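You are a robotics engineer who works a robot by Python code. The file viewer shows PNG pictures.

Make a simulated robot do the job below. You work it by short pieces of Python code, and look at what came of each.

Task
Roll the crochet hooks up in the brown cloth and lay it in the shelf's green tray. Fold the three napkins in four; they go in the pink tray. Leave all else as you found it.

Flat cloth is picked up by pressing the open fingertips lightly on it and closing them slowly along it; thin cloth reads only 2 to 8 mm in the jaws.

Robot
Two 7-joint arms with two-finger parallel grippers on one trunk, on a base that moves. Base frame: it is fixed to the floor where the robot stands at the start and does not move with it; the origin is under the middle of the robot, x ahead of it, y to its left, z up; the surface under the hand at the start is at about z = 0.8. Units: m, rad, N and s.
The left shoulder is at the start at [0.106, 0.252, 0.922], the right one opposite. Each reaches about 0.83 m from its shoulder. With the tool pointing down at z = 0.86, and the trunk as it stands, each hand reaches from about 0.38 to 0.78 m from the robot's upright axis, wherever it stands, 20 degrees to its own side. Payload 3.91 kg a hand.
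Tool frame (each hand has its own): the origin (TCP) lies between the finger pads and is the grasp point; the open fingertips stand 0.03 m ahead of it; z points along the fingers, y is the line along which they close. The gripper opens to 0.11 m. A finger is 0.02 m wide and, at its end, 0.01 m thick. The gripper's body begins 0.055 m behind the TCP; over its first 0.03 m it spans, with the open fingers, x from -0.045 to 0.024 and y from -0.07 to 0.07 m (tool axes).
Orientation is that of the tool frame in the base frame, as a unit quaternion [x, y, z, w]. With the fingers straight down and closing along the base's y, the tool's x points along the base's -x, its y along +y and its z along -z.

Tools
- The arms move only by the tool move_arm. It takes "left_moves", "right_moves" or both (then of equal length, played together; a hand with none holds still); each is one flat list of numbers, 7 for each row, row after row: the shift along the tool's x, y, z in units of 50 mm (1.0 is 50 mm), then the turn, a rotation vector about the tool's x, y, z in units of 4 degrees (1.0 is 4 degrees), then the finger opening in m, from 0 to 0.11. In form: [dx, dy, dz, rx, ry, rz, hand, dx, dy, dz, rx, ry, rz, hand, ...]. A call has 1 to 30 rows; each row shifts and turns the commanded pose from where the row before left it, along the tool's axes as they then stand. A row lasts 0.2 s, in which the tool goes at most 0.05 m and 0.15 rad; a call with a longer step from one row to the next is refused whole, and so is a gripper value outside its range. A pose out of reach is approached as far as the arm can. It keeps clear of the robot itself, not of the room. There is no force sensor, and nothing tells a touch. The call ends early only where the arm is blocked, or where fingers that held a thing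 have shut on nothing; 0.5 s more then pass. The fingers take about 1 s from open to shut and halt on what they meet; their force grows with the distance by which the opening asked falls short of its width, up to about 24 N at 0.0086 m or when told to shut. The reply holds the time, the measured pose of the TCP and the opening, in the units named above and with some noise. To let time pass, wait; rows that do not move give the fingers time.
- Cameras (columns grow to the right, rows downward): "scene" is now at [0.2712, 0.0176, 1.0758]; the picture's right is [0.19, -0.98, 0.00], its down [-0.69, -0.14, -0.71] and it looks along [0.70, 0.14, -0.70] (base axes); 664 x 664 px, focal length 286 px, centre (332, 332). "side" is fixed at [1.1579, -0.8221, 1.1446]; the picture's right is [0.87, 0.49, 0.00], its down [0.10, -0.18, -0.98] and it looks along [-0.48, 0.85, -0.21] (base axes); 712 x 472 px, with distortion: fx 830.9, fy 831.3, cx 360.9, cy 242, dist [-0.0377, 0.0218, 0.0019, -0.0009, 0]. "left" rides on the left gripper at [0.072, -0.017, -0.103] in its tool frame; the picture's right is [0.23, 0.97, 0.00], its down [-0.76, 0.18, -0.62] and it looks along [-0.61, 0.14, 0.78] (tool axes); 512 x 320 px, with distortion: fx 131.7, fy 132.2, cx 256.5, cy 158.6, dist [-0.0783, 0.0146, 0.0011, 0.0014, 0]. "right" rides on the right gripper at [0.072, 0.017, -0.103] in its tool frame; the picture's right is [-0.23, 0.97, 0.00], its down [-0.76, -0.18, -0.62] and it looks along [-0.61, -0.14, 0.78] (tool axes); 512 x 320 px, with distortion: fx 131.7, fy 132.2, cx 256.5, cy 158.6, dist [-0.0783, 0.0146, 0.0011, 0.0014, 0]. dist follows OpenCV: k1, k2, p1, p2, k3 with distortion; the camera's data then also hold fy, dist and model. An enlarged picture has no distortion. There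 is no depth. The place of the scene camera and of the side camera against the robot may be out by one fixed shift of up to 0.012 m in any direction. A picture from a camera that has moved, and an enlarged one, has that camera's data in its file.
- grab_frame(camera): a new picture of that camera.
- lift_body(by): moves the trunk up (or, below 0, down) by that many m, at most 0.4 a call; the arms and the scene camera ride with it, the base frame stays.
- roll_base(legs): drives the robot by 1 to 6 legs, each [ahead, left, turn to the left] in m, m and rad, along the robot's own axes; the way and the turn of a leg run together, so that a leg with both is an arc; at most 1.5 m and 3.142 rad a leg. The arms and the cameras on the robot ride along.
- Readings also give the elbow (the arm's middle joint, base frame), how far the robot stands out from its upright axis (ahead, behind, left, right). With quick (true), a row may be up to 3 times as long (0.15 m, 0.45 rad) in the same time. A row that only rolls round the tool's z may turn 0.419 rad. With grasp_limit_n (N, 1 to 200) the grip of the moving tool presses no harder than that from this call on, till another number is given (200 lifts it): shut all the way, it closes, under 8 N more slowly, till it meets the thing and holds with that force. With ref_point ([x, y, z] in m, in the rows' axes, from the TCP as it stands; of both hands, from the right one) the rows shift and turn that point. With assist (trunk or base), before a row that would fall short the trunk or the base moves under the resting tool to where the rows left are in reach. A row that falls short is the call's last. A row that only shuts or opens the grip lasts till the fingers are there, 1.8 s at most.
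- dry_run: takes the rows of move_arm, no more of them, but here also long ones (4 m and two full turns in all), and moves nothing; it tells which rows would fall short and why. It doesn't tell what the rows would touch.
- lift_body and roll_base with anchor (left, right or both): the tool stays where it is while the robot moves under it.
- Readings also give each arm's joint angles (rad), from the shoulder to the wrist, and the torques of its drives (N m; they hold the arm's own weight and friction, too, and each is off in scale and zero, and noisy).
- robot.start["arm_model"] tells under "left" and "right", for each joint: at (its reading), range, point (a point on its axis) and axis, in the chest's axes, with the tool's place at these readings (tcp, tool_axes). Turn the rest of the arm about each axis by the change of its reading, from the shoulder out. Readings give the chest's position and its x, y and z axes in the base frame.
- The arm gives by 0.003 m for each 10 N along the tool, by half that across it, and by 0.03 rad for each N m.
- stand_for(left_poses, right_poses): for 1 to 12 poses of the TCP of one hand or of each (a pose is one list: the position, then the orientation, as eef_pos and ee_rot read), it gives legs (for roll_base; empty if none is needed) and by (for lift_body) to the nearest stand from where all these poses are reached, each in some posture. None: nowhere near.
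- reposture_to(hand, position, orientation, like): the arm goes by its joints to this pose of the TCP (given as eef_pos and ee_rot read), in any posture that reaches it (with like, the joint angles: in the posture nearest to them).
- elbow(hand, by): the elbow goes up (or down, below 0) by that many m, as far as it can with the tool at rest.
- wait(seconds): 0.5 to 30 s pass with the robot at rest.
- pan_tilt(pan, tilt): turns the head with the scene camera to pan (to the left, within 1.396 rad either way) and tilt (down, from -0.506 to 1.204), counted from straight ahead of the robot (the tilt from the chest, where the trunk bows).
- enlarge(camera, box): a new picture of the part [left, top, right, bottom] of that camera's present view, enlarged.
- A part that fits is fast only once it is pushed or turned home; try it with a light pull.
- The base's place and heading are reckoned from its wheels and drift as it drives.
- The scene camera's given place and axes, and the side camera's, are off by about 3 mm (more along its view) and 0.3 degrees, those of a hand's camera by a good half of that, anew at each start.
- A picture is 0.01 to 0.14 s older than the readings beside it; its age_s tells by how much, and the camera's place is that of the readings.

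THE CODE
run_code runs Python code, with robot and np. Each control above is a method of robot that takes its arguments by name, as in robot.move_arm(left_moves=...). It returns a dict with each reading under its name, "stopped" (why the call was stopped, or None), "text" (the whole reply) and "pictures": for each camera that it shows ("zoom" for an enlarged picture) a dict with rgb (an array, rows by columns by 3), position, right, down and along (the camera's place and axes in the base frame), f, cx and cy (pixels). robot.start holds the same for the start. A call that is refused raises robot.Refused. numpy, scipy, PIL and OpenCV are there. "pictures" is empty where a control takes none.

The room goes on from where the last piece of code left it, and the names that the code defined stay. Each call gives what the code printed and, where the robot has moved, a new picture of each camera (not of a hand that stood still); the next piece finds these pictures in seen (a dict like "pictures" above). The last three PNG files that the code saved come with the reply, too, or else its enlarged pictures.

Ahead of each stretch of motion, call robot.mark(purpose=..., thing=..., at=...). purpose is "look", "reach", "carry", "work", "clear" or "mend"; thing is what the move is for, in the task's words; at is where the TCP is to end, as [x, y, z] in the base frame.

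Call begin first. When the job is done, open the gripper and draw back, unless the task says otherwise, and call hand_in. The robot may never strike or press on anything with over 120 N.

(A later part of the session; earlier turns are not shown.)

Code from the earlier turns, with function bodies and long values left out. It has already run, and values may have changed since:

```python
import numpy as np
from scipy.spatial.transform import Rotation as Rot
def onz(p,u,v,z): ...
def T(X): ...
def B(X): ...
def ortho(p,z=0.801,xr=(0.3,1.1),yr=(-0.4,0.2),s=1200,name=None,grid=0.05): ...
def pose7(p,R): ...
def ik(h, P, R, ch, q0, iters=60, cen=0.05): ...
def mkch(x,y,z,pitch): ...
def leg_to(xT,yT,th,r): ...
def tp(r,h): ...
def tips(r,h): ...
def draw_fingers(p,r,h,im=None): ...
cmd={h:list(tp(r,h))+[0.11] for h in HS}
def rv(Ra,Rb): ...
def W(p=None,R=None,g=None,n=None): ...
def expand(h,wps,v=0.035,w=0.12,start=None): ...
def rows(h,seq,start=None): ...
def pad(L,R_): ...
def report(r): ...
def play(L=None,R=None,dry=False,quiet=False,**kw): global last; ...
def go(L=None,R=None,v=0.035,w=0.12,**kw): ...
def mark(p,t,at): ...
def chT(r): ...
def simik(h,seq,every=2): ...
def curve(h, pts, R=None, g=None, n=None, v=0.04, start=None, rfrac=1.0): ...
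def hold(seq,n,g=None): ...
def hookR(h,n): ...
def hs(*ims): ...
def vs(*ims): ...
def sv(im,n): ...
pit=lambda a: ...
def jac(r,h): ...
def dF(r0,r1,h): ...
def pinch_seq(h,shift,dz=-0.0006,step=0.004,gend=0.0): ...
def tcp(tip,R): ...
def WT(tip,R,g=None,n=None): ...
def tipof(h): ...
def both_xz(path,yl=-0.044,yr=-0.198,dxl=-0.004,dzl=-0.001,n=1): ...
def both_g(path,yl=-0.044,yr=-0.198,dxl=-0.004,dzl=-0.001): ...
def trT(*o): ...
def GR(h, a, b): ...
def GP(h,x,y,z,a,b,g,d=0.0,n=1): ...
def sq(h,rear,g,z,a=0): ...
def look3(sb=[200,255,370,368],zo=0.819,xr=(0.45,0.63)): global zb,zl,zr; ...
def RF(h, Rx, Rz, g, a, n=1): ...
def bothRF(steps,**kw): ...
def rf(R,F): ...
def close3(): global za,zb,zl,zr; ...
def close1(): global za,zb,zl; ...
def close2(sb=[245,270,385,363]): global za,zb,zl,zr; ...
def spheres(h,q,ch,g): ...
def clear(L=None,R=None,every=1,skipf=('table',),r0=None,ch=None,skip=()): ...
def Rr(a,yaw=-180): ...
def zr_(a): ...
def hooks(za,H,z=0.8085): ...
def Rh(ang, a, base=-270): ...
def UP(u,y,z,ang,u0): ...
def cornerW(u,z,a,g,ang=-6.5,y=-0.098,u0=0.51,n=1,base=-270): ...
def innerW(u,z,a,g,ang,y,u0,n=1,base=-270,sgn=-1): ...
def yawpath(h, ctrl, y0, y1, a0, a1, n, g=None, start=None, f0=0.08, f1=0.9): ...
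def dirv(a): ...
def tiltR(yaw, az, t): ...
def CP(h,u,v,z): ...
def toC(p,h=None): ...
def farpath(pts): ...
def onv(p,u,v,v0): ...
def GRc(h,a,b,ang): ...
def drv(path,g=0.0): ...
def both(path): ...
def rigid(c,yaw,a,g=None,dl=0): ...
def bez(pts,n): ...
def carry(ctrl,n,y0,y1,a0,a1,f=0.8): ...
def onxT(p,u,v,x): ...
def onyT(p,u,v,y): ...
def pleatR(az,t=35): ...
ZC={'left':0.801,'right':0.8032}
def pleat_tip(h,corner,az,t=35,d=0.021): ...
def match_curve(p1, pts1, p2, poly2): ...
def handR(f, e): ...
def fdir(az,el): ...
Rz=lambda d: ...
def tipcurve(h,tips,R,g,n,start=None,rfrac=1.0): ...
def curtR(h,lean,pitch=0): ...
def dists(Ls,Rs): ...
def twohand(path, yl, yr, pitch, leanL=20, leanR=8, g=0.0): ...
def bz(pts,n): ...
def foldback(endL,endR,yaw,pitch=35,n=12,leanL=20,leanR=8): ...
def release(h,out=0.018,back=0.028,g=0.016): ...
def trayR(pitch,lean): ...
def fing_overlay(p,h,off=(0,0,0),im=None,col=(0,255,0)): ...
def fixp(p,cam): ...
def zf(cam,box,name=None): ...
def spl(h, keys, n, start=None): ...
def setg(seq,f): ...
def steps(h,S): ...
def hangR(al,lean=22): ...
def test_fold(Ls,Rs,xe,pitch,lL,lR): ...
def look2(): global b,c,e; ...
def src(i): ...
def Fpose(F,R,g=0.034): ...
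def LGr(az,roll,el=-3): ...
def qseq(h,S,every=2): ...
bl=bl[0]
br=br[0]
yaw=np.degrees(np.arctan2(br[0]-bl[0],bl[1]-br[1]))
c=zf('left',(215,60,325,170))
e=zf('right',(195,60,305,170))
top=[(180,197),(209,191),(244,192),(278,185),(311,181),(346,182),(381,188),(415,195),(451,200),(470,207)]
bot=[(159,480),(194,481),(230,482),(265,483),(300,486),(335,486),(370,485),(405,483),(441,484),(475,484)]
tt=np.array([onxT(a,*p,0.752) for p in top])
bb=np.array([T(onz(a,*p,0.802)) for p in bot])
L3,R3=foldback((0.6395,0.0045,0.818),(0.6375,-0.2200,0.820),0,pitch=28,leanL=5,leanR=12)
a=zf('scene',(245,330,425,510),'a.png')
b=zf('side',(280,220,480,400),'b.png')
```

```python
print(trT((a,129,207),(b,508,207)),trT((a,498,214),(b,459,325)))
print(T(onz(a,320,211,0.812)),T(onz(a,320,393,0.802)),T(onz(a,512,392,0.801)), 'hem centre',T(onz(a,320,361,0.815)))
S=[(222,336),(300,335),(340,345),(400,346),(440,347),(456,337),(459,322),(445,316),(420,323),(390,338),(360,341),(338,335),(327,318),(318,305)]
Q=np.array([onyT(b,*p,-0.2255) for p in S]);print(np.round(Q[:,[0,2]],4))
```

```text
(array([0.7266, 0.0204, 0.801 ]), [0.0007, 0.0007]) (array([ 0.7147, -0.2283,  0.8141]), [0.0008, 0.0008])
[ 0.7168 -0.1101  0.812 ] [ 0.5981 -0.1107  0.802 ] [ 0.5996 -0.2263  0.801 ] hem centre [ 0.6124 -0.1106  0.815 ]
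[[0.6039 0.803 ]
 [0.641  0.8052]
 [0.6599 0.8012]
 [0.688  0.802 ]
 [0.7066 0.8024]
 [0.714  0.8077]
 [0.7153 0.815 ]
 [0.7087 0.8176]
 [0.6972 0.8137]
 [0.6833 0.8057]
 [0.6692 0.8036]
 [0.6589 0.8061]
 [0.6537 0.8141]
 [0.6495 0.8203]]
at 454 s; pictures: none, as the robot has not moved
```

```python
L4=release('left');R4=release('right')
RP=pleatR(0,35)
tl=L4[-1][0]+0.03*L4[-1][1][:,2]
L4+=tipcurve('left',[tl+[0.005,0.005,0.05],(0.655,-0.10,0.92),(0.657,-0.107,0.865)],RP,0.056,14,start=L4[-1])
R4+=tipcurve('right',[(0.63,-0.27,0.89),(0.625,-0.31,0.93)],curtR('right',20,20),0.03,7,start=R4[-1])
steps('left',L4);clear(L4,R4);play(L4,R4,dry=True)
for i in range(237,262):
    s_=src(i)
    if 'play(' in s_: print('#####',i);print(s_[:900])
```

```text
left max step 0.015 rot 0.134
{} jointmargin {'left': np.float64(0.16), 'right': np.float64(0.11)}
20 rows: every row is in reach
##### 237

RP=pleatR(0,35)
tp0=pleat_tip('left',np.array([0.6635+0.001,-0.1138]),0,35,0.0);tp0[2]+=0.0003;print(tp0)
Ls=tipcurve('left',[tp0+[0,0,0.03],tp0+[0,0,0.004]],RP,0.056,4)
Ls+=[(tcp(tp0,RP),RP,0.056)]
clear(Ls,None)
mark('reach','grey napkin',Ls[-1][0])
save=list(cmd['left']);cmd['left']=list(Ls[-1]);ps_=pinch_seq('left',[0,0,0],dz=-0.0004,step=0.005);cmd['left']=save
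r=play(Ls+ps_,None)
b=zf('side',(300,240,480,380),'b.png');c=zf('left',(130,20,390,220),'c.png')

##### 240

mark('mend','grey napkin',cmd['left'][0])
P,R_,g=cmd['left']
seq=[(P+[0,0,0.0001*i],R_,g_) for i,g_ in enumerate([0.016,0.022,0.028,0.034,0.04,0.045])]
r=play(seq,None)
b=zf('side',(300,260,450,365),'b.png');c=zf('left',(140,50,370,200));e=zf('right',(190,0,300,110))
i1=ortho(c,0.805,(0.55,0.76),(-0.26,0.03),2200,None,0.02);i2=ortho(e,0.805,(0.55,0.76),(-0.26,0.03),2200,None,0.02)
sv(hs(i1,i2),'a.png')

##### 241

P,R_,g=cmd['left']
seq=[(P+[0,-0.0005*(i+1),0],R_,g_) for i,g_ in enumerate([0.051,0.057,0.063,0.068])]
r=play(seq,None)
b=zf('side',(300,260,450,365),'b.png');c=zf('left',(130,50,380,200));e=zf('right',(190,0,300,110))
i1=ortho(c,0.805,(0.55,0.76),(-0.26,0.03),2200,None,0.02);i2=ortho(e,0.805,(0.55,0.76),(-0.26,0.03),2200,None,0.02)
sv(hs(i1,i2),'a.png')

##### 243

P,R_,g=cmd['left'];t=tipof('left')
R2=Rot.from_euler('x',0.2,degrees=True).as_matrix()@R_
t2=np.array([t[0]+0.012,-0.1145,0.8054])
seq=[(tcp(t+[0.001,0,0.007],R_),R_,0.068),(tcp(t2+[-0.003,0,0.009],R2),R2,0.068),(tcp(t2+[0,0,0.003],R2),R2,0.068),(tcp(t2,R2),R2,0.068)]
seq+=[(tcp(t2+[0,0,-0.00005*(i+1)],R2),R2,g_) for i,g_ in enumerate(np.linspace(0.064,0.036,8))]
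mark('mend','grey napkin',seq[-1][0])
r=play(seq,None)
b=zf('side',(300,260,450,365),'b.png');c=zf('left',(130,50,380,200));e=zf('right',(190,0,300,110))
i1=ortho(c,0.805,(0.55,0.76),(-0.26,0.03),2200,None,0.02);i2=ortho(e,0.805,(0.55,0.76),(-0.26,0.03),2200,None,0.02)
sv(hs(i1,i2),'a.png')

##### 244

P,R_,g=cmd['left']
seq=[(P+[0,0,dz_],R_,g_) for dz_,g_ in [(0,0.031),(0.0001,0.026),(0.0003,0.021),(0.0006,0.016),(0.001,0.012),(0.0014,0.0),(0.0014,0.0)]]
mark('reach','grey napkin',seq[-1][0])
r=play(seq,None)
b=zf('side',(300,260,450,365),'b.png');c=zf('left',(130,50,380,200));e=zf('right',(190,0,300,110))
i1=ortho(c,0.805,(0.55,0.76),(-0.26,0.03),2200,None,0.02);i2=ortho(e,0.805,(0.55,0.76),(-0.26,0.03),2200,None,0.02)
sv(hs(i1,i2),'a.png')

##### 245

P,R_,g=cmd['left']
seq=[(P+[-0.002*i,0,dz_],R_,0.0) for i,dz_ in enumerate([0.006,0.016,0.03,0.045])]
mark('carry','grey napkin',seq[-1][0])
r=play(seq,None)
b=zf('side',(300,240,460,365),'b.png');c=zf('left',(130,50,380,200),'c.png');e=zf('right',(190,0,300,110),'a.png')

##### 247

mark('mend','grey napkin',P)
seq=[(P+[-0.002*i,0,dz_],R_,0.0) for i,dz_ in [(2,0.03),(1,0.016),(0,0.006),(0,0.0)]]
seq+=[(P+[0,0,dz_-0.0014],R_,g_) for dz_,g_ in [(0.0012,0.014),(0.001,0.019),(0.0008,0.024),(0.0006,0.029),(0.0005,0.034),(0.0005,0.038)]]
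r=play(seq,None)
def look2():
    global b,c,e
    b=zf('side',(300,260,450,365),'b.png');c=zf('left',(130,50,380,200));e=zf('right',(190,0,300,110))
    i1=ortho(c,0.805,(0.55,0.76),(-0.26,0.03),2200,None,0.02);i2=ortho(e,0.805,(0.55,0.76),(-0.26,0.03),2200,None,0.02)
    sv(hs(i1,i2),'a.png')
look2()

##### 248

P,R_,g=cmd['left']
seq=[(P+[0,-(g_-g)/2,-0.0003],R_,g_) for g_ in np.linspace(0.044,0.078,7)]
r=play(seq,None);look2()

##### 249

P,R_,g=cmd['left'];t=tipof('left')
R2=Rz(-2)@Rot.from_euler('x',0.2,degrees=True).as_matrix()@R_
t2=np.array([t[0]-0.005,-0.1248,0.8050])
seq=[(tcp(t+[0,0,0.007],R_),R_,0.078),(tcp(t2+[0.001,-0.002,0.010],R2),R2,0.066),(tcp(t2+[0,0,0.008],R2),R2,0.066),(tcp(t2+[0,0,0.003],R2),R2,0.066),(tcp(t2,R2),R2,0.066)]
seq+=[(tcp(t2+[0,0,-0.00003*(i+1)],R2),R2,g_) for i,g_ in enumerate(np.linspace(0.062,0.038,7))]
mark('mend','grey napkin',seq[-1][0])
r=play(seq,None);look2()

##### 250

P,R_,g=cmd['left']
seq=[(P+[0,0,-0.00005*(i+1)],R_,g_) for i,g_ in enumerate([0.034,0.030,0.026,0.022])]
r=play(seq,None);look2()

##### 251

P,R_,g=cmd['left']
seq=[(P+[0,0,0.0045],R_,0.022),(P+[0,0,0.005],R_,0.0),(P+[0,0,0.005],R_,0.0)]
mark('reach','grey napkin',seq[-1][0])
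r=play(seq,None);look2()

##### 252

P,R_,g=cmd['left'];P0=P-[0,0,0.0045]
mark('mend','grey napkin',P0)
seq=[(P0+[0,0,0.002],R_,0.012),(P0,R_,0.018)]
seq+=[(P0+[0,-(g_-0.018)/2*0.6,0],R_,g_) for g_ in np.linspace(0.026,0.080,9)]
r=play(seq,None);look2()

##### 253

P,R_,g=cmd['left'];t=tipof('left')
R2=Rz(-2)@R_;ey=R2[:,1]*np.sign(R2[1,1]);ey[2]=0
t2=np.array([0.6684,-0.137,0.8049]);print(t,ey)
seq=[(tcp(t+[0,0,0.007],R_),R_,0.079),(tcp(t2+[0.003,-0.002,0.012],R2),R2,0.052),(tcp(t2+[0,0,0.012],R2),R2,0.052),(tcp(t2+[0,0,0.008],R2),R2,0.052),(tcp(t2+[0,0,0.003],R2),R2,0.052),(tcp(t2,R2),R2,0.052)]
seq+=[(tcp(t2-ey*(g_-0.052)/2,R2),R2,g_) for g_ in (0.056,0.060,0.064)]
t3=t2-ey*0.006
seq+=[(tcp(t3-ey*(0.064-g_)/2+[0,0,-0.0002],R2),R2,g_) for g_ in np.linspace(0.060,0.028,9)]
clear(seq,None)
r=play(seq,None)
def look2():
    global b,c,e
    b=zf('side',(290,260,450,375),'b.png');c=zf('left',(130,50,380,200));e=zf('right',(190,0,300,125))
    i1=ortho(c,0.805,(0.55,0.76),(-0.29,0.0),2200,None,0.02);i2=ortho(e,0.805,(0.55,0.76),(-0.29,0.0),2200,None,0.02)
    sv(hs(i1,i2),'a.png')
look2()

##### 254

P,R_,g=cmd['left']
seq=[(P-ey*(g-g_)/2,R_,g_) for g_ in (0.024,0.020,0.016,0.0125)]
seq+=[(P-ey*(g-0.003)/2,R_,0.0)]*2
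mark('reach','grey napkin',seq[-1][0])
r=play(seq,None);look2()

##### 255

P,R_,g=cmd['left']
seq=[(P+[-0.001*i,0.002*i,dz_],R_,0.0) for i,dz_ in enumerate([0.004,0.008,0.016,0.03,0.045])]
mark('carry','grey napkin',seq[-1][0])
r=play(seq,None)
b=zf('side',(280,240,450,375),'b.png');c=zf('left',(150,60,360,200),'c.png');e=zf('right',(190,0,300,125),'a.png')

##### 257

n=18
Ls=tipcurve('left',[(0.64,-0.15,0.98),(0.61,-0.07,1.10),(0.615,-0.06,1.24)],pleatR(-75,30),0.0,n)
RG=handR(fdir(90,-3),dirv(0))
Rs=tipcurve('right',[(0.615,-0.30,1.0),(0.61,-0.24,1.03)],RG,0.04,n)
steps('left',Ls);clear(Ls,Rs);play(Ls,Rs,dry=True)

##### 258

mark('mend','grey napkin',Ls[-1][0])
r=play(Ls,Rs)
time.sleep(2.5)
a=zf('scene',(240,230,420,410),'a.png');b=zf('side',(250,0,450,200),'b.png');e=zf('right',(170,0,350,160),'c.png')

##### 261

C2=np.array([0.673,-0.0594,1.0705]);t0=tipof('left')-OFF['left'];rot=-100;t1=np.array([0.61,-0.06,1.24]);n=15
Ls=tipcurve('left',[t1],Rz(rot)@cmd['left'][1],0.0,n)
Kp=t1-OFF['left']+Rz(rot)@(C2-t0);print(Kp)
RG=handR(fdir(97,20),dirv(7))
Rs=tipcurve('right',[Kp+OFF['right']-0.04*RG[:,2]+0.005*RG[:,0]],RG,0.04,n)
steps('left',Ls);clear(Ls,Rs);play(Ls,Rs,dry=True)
at 454 s; pictures: scene, side
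```

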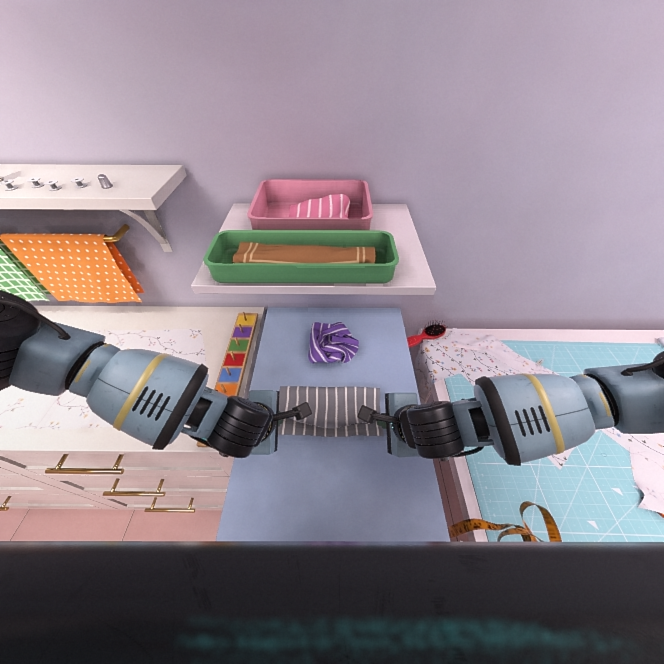

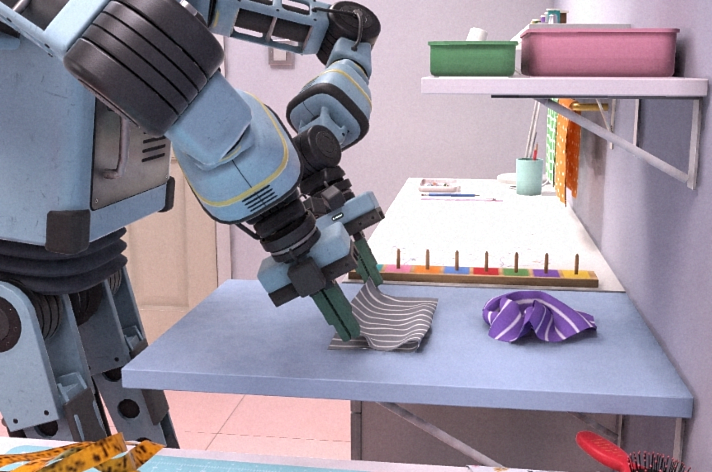

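```python
mark('clear','grey napkin',L4[-1][0])
r=play(L4,R4)
b=zf('side',(300,240,480,380),'b.png');c=zf('left',(130,40,390,240),'c.png');e=zf('right',(190,0,300,125))
i1=ortho(c,0.805,(0.56,0.76),(-0.26,0.05),2200,None,0.02);i2=ortho(e,0.805,(0.56,0.76),(-0.26,0.05),2200,None,0.02)
sv(hs(i1,i2),'a.png')
```

```text
l P [ 0.6399 -0.107   0.8914] err [0.1 0.  1.8] rot0.4 g 0.0557 q [ 1.17  0.26 -1.71  1.89 -2.75  1.57  1.71] elb [0.54 0.2  1.09]
r P [ 0.6183 -0.3217  0.956 ] err [ 2.9 -1.4 -0.5] rot0.5 g 0.0297 q [ 1.7   1.08 -2.07  2.27 -2.19  0.77 -0.23] elb [ 0.44 -0.65  1.25]
at 459 s; pictures: scene, right, left, side, b.png, c.png, a.png
```

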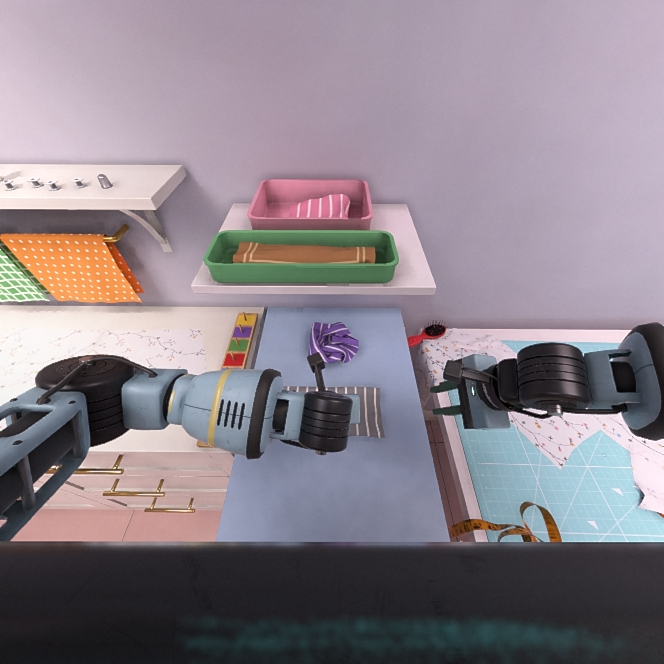

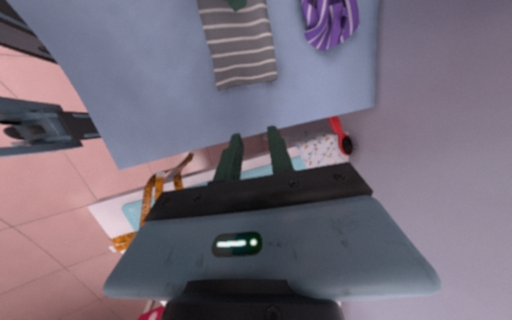

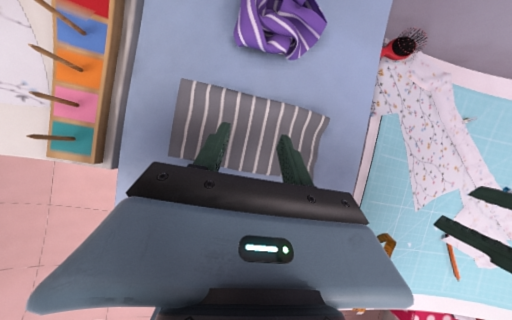

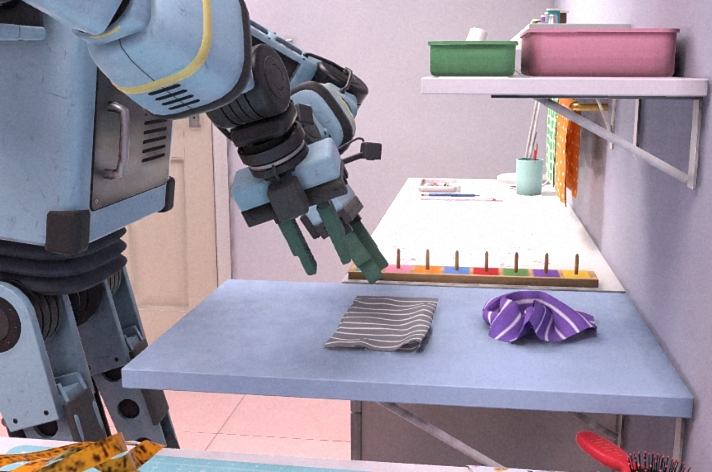

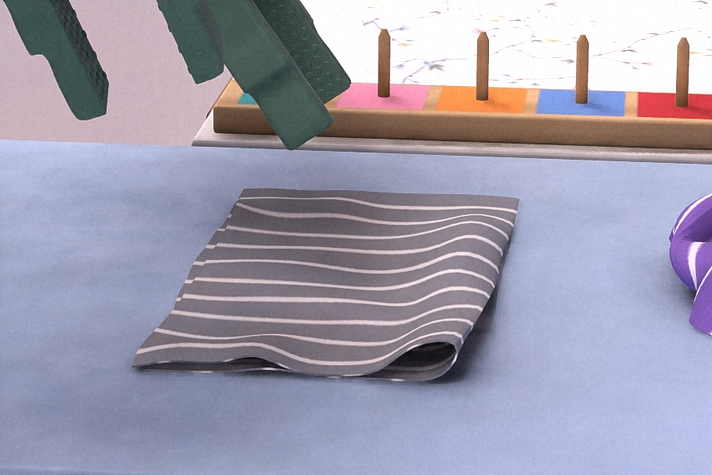

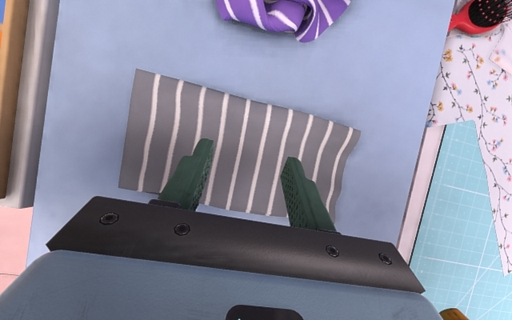

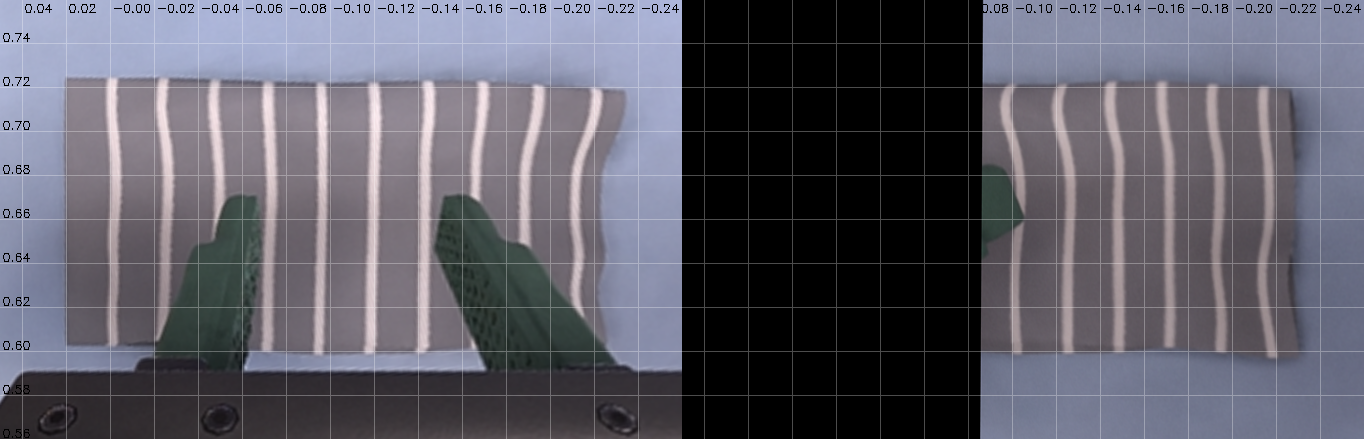

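```python
RP=pleatR(0,35)
tp0=pleat_tip('left',np.array([0.6695,-0.1065]),0,35,0.0);tp0[2]+=0.0001;print(tp0,ZC)
Ls=tipcurve('left',[tp0+[0,0,0.03],tp0+[0,0,0.004]],RP,0.056,4)
Ls+=[(tcp(tp0,RP),RP,0.056)]
Ls+=[(tcp(tp0+[0,0,-0.0004],RP),RP,g_) for g_ in (0.0515,0.047,0.0425,0.038,0.0335,0.029)]
clear(Ls,None)
mark('reach','grey napkin',Ls[-1][0])
r=play(Ls,None)
def look2():
    global b,c,e
    b=zf('side',(300,260,450,365),'b.png');c=zf('left',(130,50,380,200),'c.png');e=zf('right',(190,0,300,125))
    i1=ortho(c,0.805,(0.56,0.76),(-0.26,0.05),2200,None,0.02);i2=ortho(e,0.805,(0.56,0.76),(-0.26,0.05),2200,None,0.02)
    sv(hs(i1,i2),'a.png')
look2()
```

```text
[ 0.6772 -0.1065  0.8053] {'left': 0.801, 'right': 0.8032}
{} jointmargin {'left': np.float64(0.22)}
l P [ 0.66   -0.1067  0.832 ] err [-0.  -0.2  2.5] rot0.1 g 0.0288 q [ 1.15  0.23 -1.82  1.7  -2.79  1.39  1.75] elb [0.54 0.19 1.08]
r P [ 0.6182 -0.3218  0.9563] err [ 2.9 -1.5 -0.2] rot0.5 g 0.0297 q [ 1.7   1.08 -2.07  2.27 -2.19  0.77 -0.23] elb [ 0.44 -0.65  1.25]
at 463 s; pictures: scene, left, side, b.png, c.png, a.png
```

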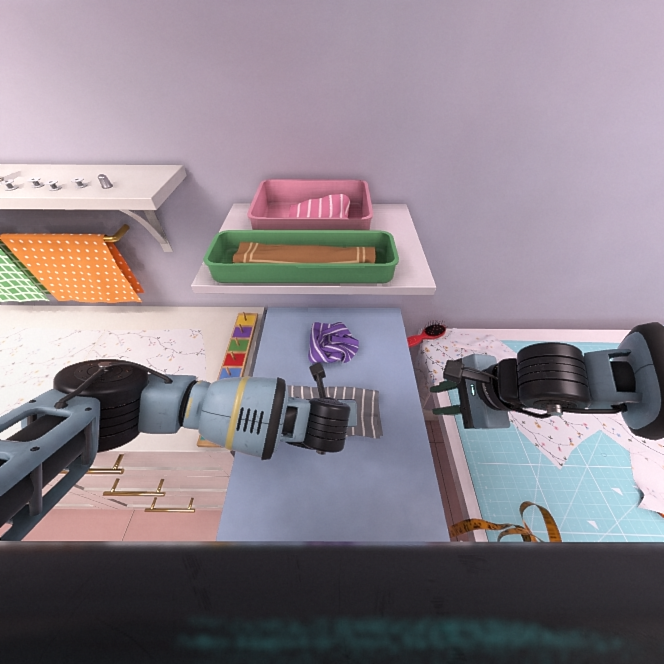

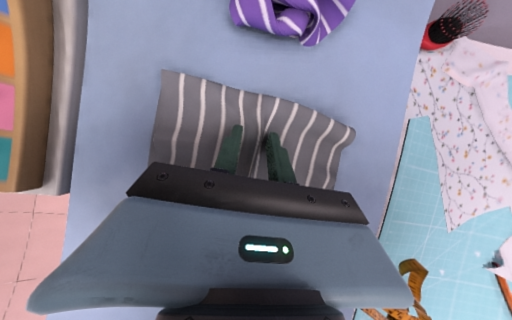

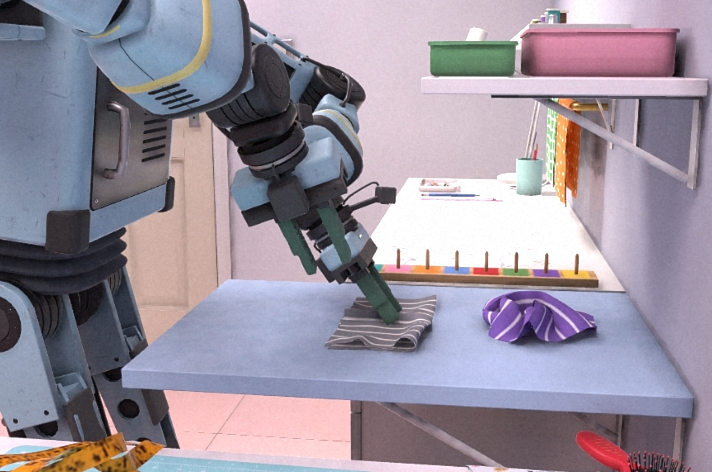

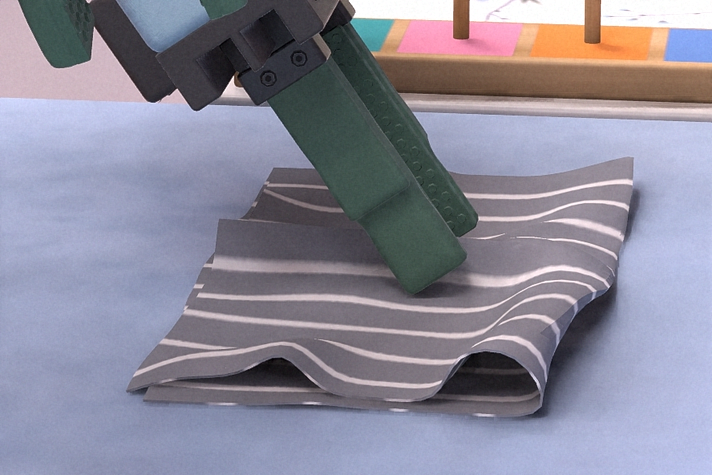

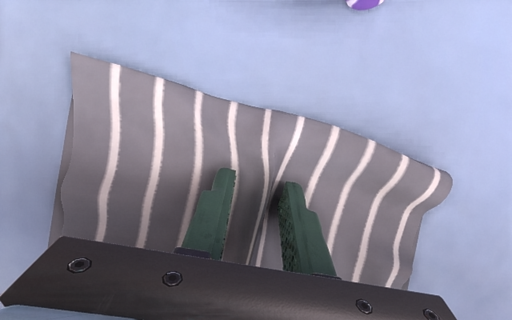

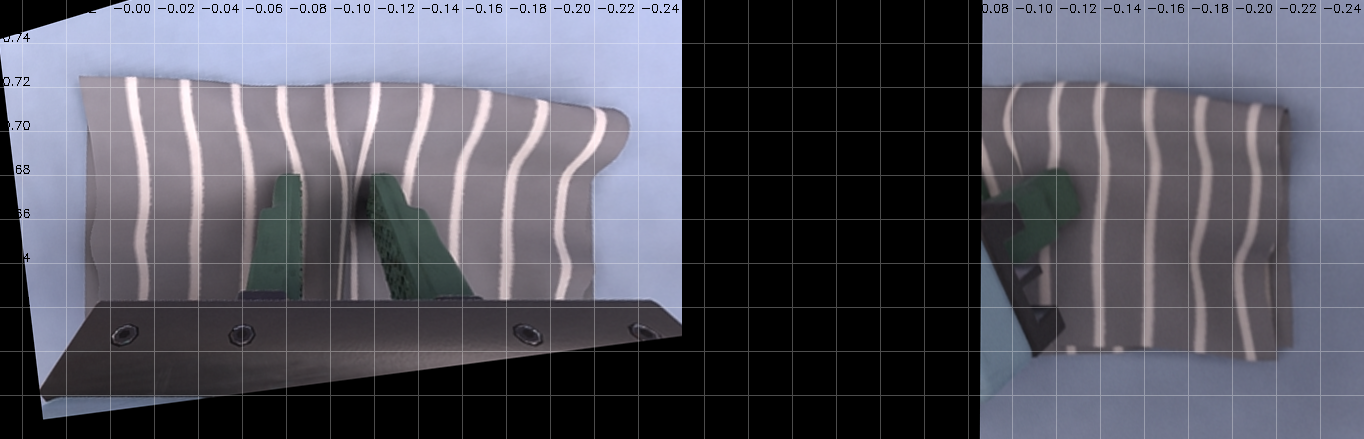

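```python
P,R_,g=cmd['left'];ey=np.array([0,1.,0])
seq=[(P-ey*(g-g_)/2+[0,0,-0.0003],R_,g_) for g_ in (0.0255,0.022,0.0185,0.015)]
r=play(seq,None);look2()
```

```text
l P [ 0.6603 -0.1134  0.832 ] err [0.3 0.1 2.8] rot0.2 g 0.0146 q [ 1.14  0.21 -1.81  1.68 -2.79  1.39  1.76] elb [0.54 0.18 1.08]
r P [ 0.6182 -0.3216  0.9564] err [ 2.8 -1.4 -0.1] rot0.5 g 0.0297 q [ 1.7   1.08 -2.07  2.27 -2.19  0.77 -0.23] elb [ 0.44 -0.65  1.25]
at 464 s; pictures: scene, left, side, b.png, c.png, a.png
```

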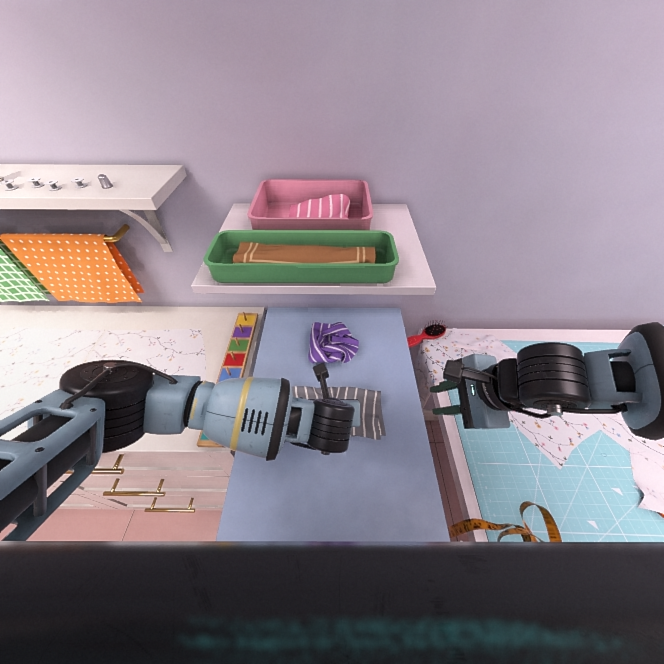

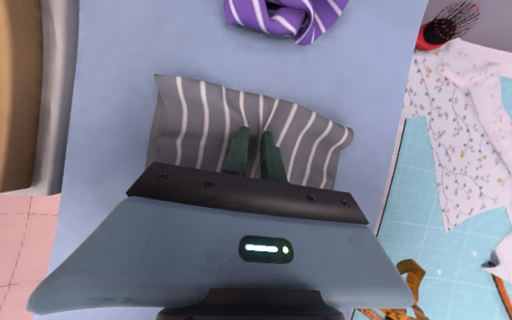

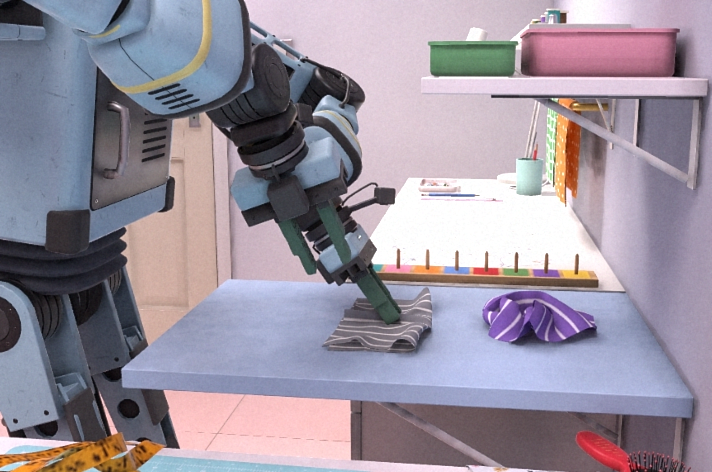

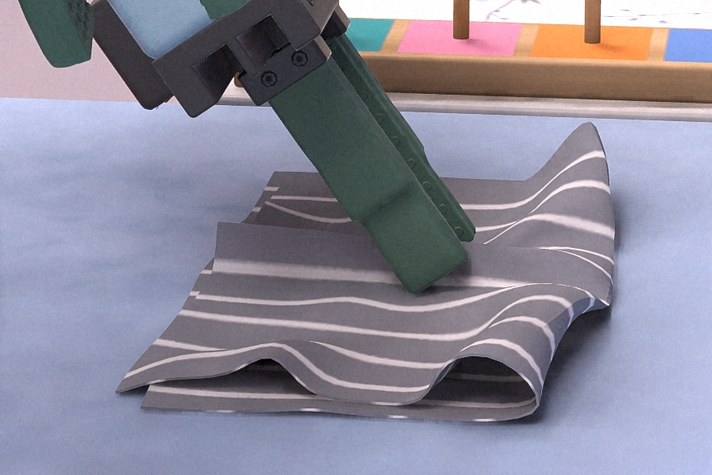

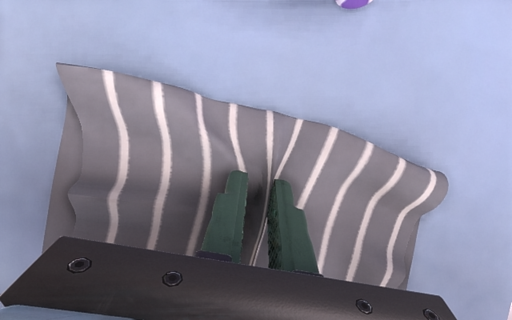

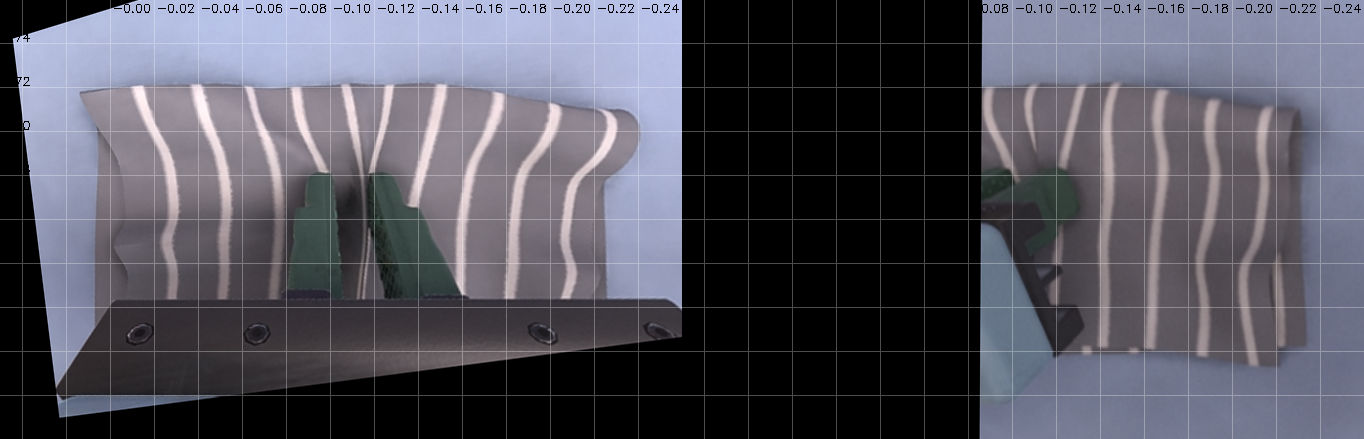

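```python
P,R_,g=cmd['left'];t=tipof('left')
mark('mend','grey napkin',P+[0.032,0,0])
seq=[(P+[0,0.0002*(i+1),0.0004],R_,g_) for i,g_ in enumerate(np.linspace(0.021,0.058,7))]
r=play(seq,None);look2()
```

```text
l P [ 0.6597 -0.1133  0.832 ] err [-0.3 -1.2  2.4] rot0.2 g 0.0574 q [ 1.14  0.21 -1.81  1.68 -2.79  1.39  1.75] elb [0.54 0.18 1.08]
r P [ 0.6182 -0.3218  0.9563] err [ 2.9 -1.5 -0.2] rot0.5 g 0.0297 q [ 1.7   1.08 -2.07  2.27 -2.19  0.77 -0.23] elb [ 0.44 -0.65  1.25]
at 476 s; pictures: scene, left, side, b.png, c.png, a.png
```

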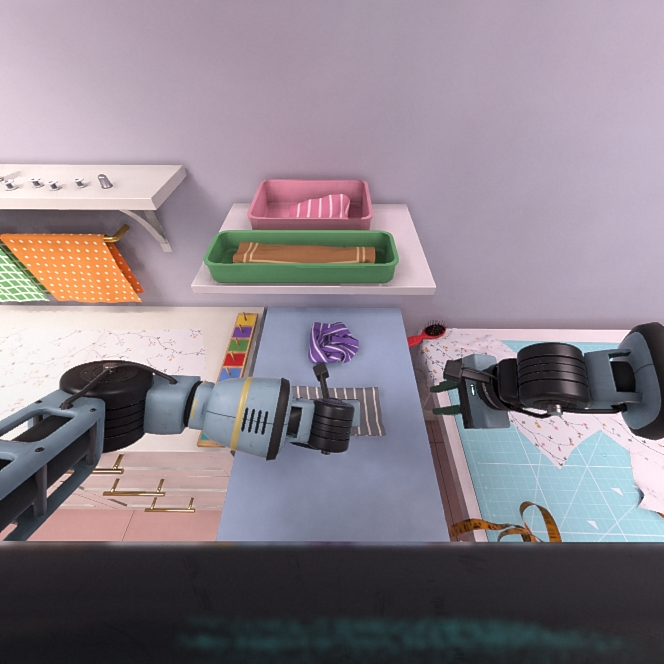

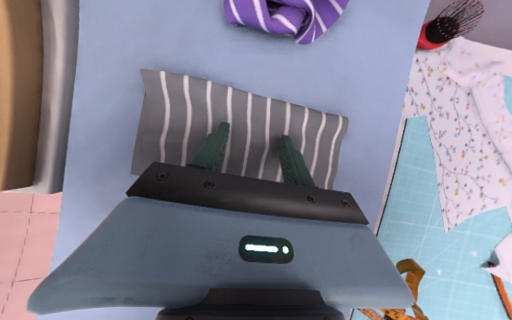

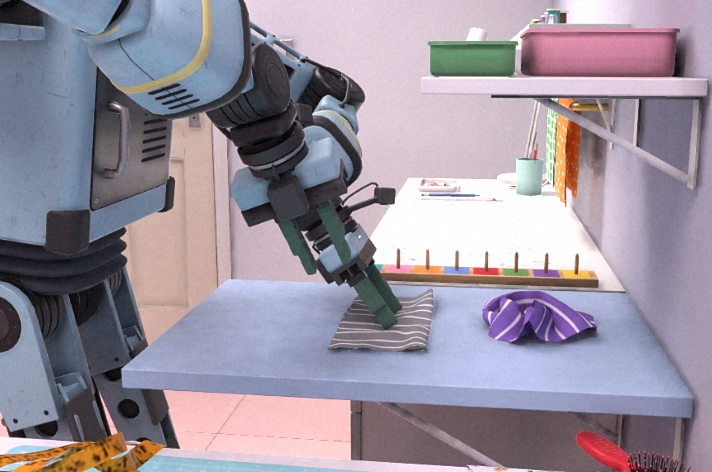

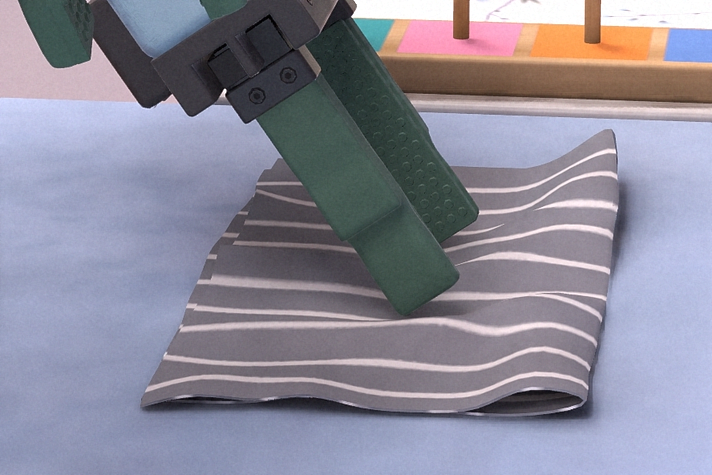

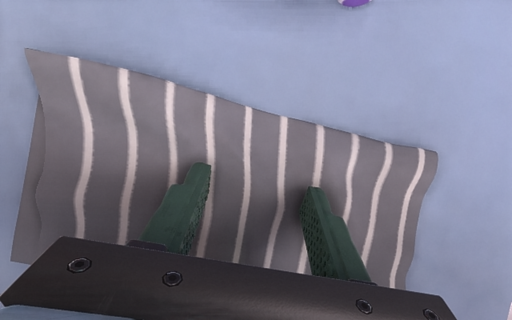

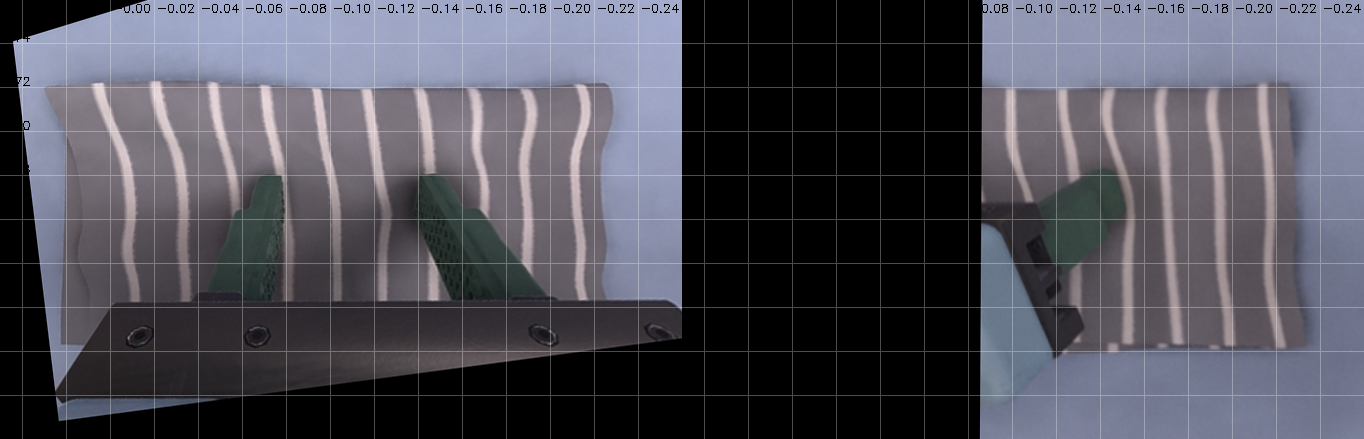

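```python
P,R_,g=cmd['left'];t=tipof('left')
for pit in (3,8):
    R2=Rot.from_euler('x',0.45,degrees=True).as_matrix()@pleatR(0,pit)
    t2=pleat_tip('left',np.array([0.699,-0.1065]),0,pit,0.0);t2[0]=0.700;t2[2]-=0.0006;print(t2)
    seq=tipcurve('left',[t+[0.002,0,0.022],t2+[0,0,0.035],t2+[0,0,0.006]],R2,0.058,7)
    seq+=[(tcp(t2+[0,0,0.002],R2),R2,0.058),(tcp(t2,R2),R2,0.058)]
    steps('left',seq);print(clear(seq,None));play(seq,None,dry=True)
```

```text
[ 0.7    -0.1065  0.8008]
left max step 0.011 rot 0.095
{('left', 'shelf'): (np.float64(0.015), 6, 'fore'), ('left', 'green'): (np.float64(0.034), 6, 'fore')} jointmargin {'left': np.float64(0.25)}
{'left': array([ 1.3085,  0.1284, -1.7653,  1.276 , -1.9386,  1.2303,  1.2521]), 'right': array([ 1.696,  1.084, -2.07 ,  2.267, -2.192,  0.768, -0.227])}
9 rows: every row is in reach
[ 0.7    -0.1065  0.8015]
left max step 0.01 rot 0.081
{('left', 'shelf'): (np.float64(0.025), 6, 'fore')} jointmargin {'left': np.float64(0.24)}
{'left': array([ 1.3197,  0.1481, -1.8027,  1.3591, -2.0387,  1.2021,  1.3575]), 'right': array([ 1.696,  1.084, -2.07 ,  2.267, -2.192,  0.768, -0.227])}
9 rows: every row is in reach
at 476 s; pictures: scene, side
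```

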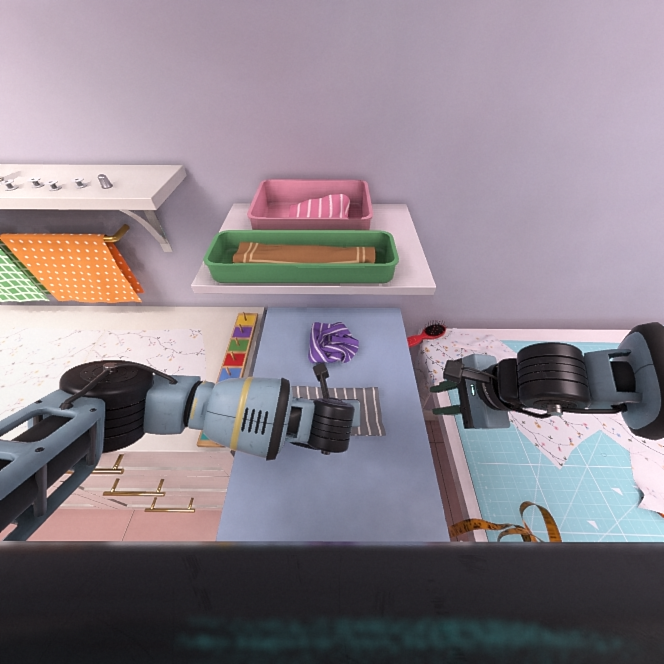

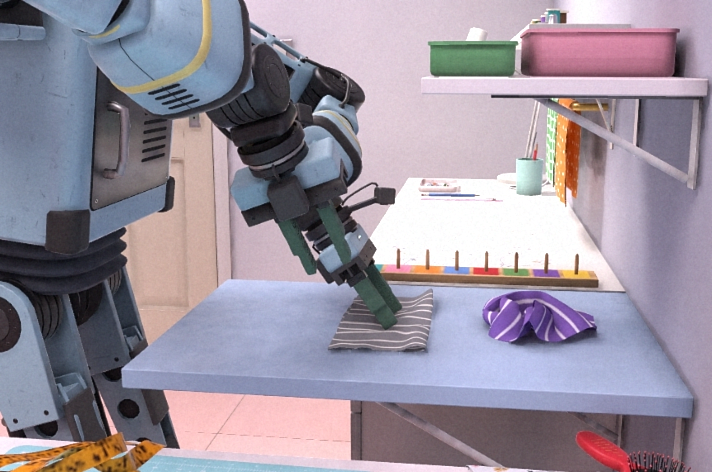

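```python
pit=7
R2=Rot.from_euler('x',0.45,degrees=True).as_matrix()@pleatR(0,pit)
t2=pleat_tip('left',np.array([0.699,-0.1065]),0,pit,0.0);t2[0]=0.702;t2[2]-=0.0006;print(t2)
seq=tipcurve('left',[t+[0.002,0,0.024],t2+[0,0,0.03],t2+[0,0,0.006]],R2,0.058,7)
seq+=[(tcp(t2+[0,0,0.002],R2),R2,0.058),(tcp(t2,R2),R2,0.058)]
seq+=[(tcp(t2-ey*(0.058-g_)/2,R2),R2,g_) for g_ in np.linspace(0.054,0.034,6)]
clear(seq,None)
mark('mend','grey napkin',seq[-1][0])
r=play(seq,None);look2()
```

```text
[ 0.702  -0.1065  0.8014]
{('left', 'shelf'): (np.float64(0.022), 6, 'fore')} jointmargin {'left': np.float64(0.24)}
l P [ 0.6981 -0.1189  0.833 ] err [-0.2 -0.2  1.9] rot0.3 g 0.0339 q [ 1.2   0.13 -1.61  1.31 -2.14  1.32  1.27] elb [0.55 0.15 1.1 ]
r P [ 0.6183 -0.3217  0.9563] err [ 3.  -1.5 -0.2] rot0.5 g 0.0297 q [ 1.7   1.08 -2.07  2.27 -2.19  0.77 -0.23] elb [ 0.44 -0.65  1.25]
at 479 s; pictures: scene, left, side, b.png, c.png, a.png
```

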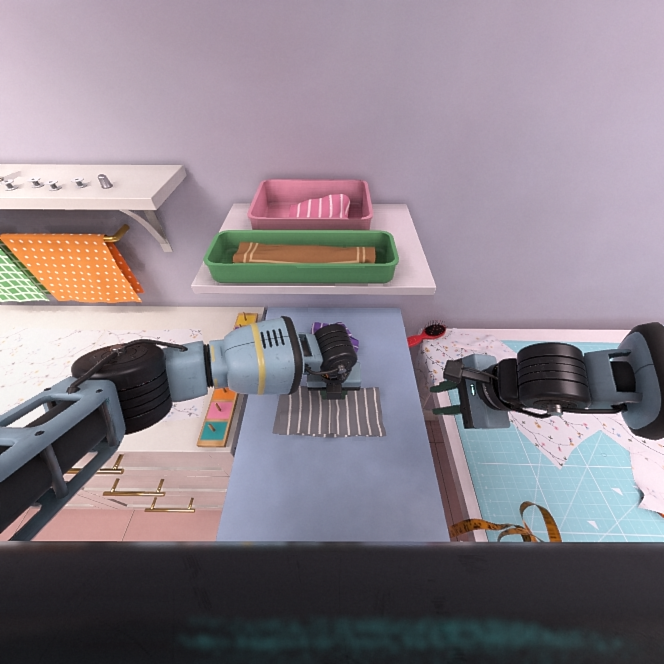

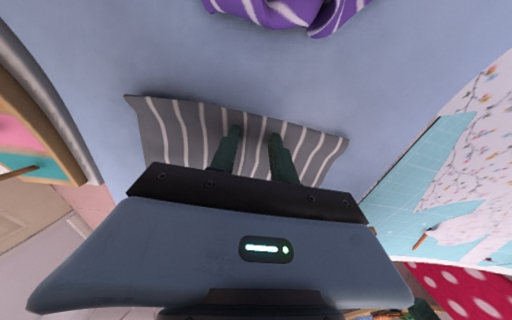

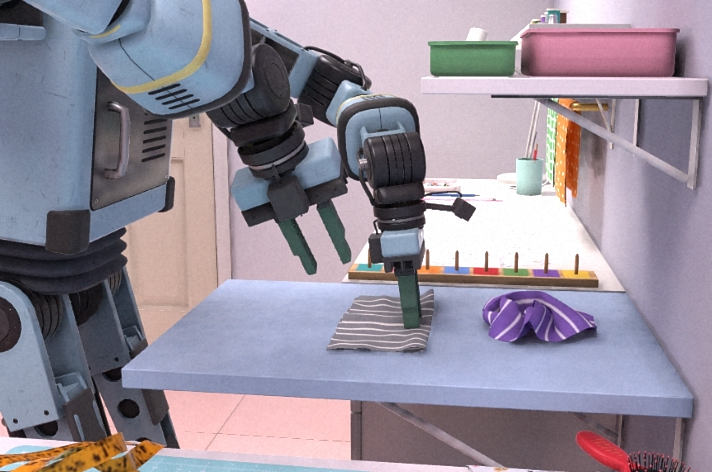

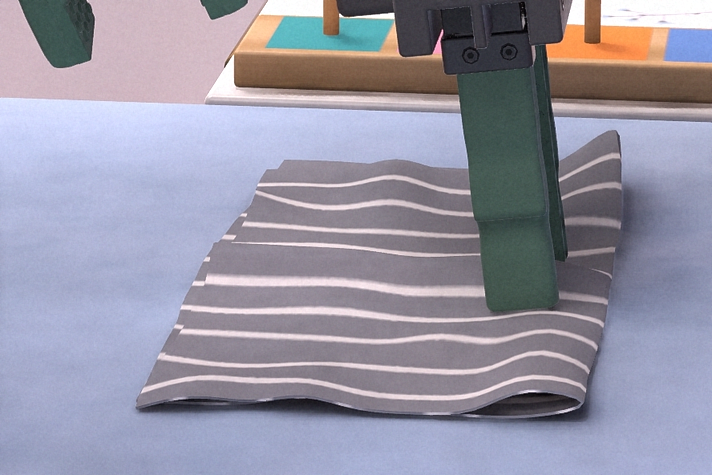

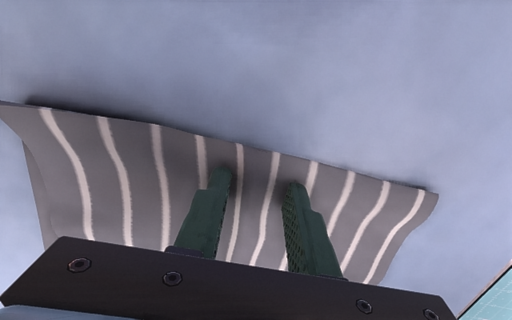

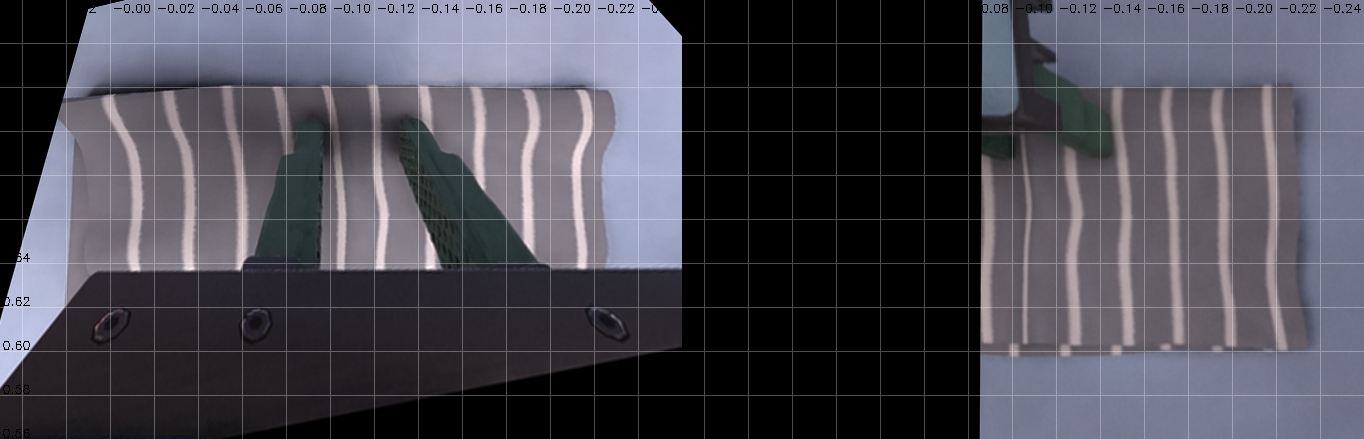

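```python
t3=t2+[0,0,-0.0026]
seq=[(tcp(t2-ey*0.012+[0,0,0.006],R2),R2,0.034),(tcp(t2-ey*0.006+[0,0,0.009],R2),R2,0.046),(tcp(t2+[0,0,0.009],R2),R2,0.058),(tcp(t2+[0,0,0.006],R2),R2,0.058),(tcp(t2+[0,0,0.001],R2),R2,0.058),(tcp(t3,R2),R2,0.058)]
r=play(seq,None);print(r['left_joint torques'] if 'left_joint torques' in r else [k for k in r if 'left' in k])
look2()
```

```text
l P [ 0.6984 -0.1071  0.8317] err [ 0.1 -0.4  3.2] rot0.3 g 0.0577 q [ 1.2   0.16 -1.61  1.34 -2.15  1.32  1.26] elb [0.55 0.16 1.1 ]
r P [ 0.618  -0.3218  0.9565] err [ 2.6 -1.5  0. ] rot0.6 g 0.0297 q [ 1.7   1.08 -2.07  2.27 -2.19  0.77 -0.23] elb [ 0.44 -0.65  1.25]
[14.84, -1.88, 5.62, 1.9, 0.02, -0.11, -0.15]
at 481 s; pictures: scene, left, side, b.png, c.png, a.png
```

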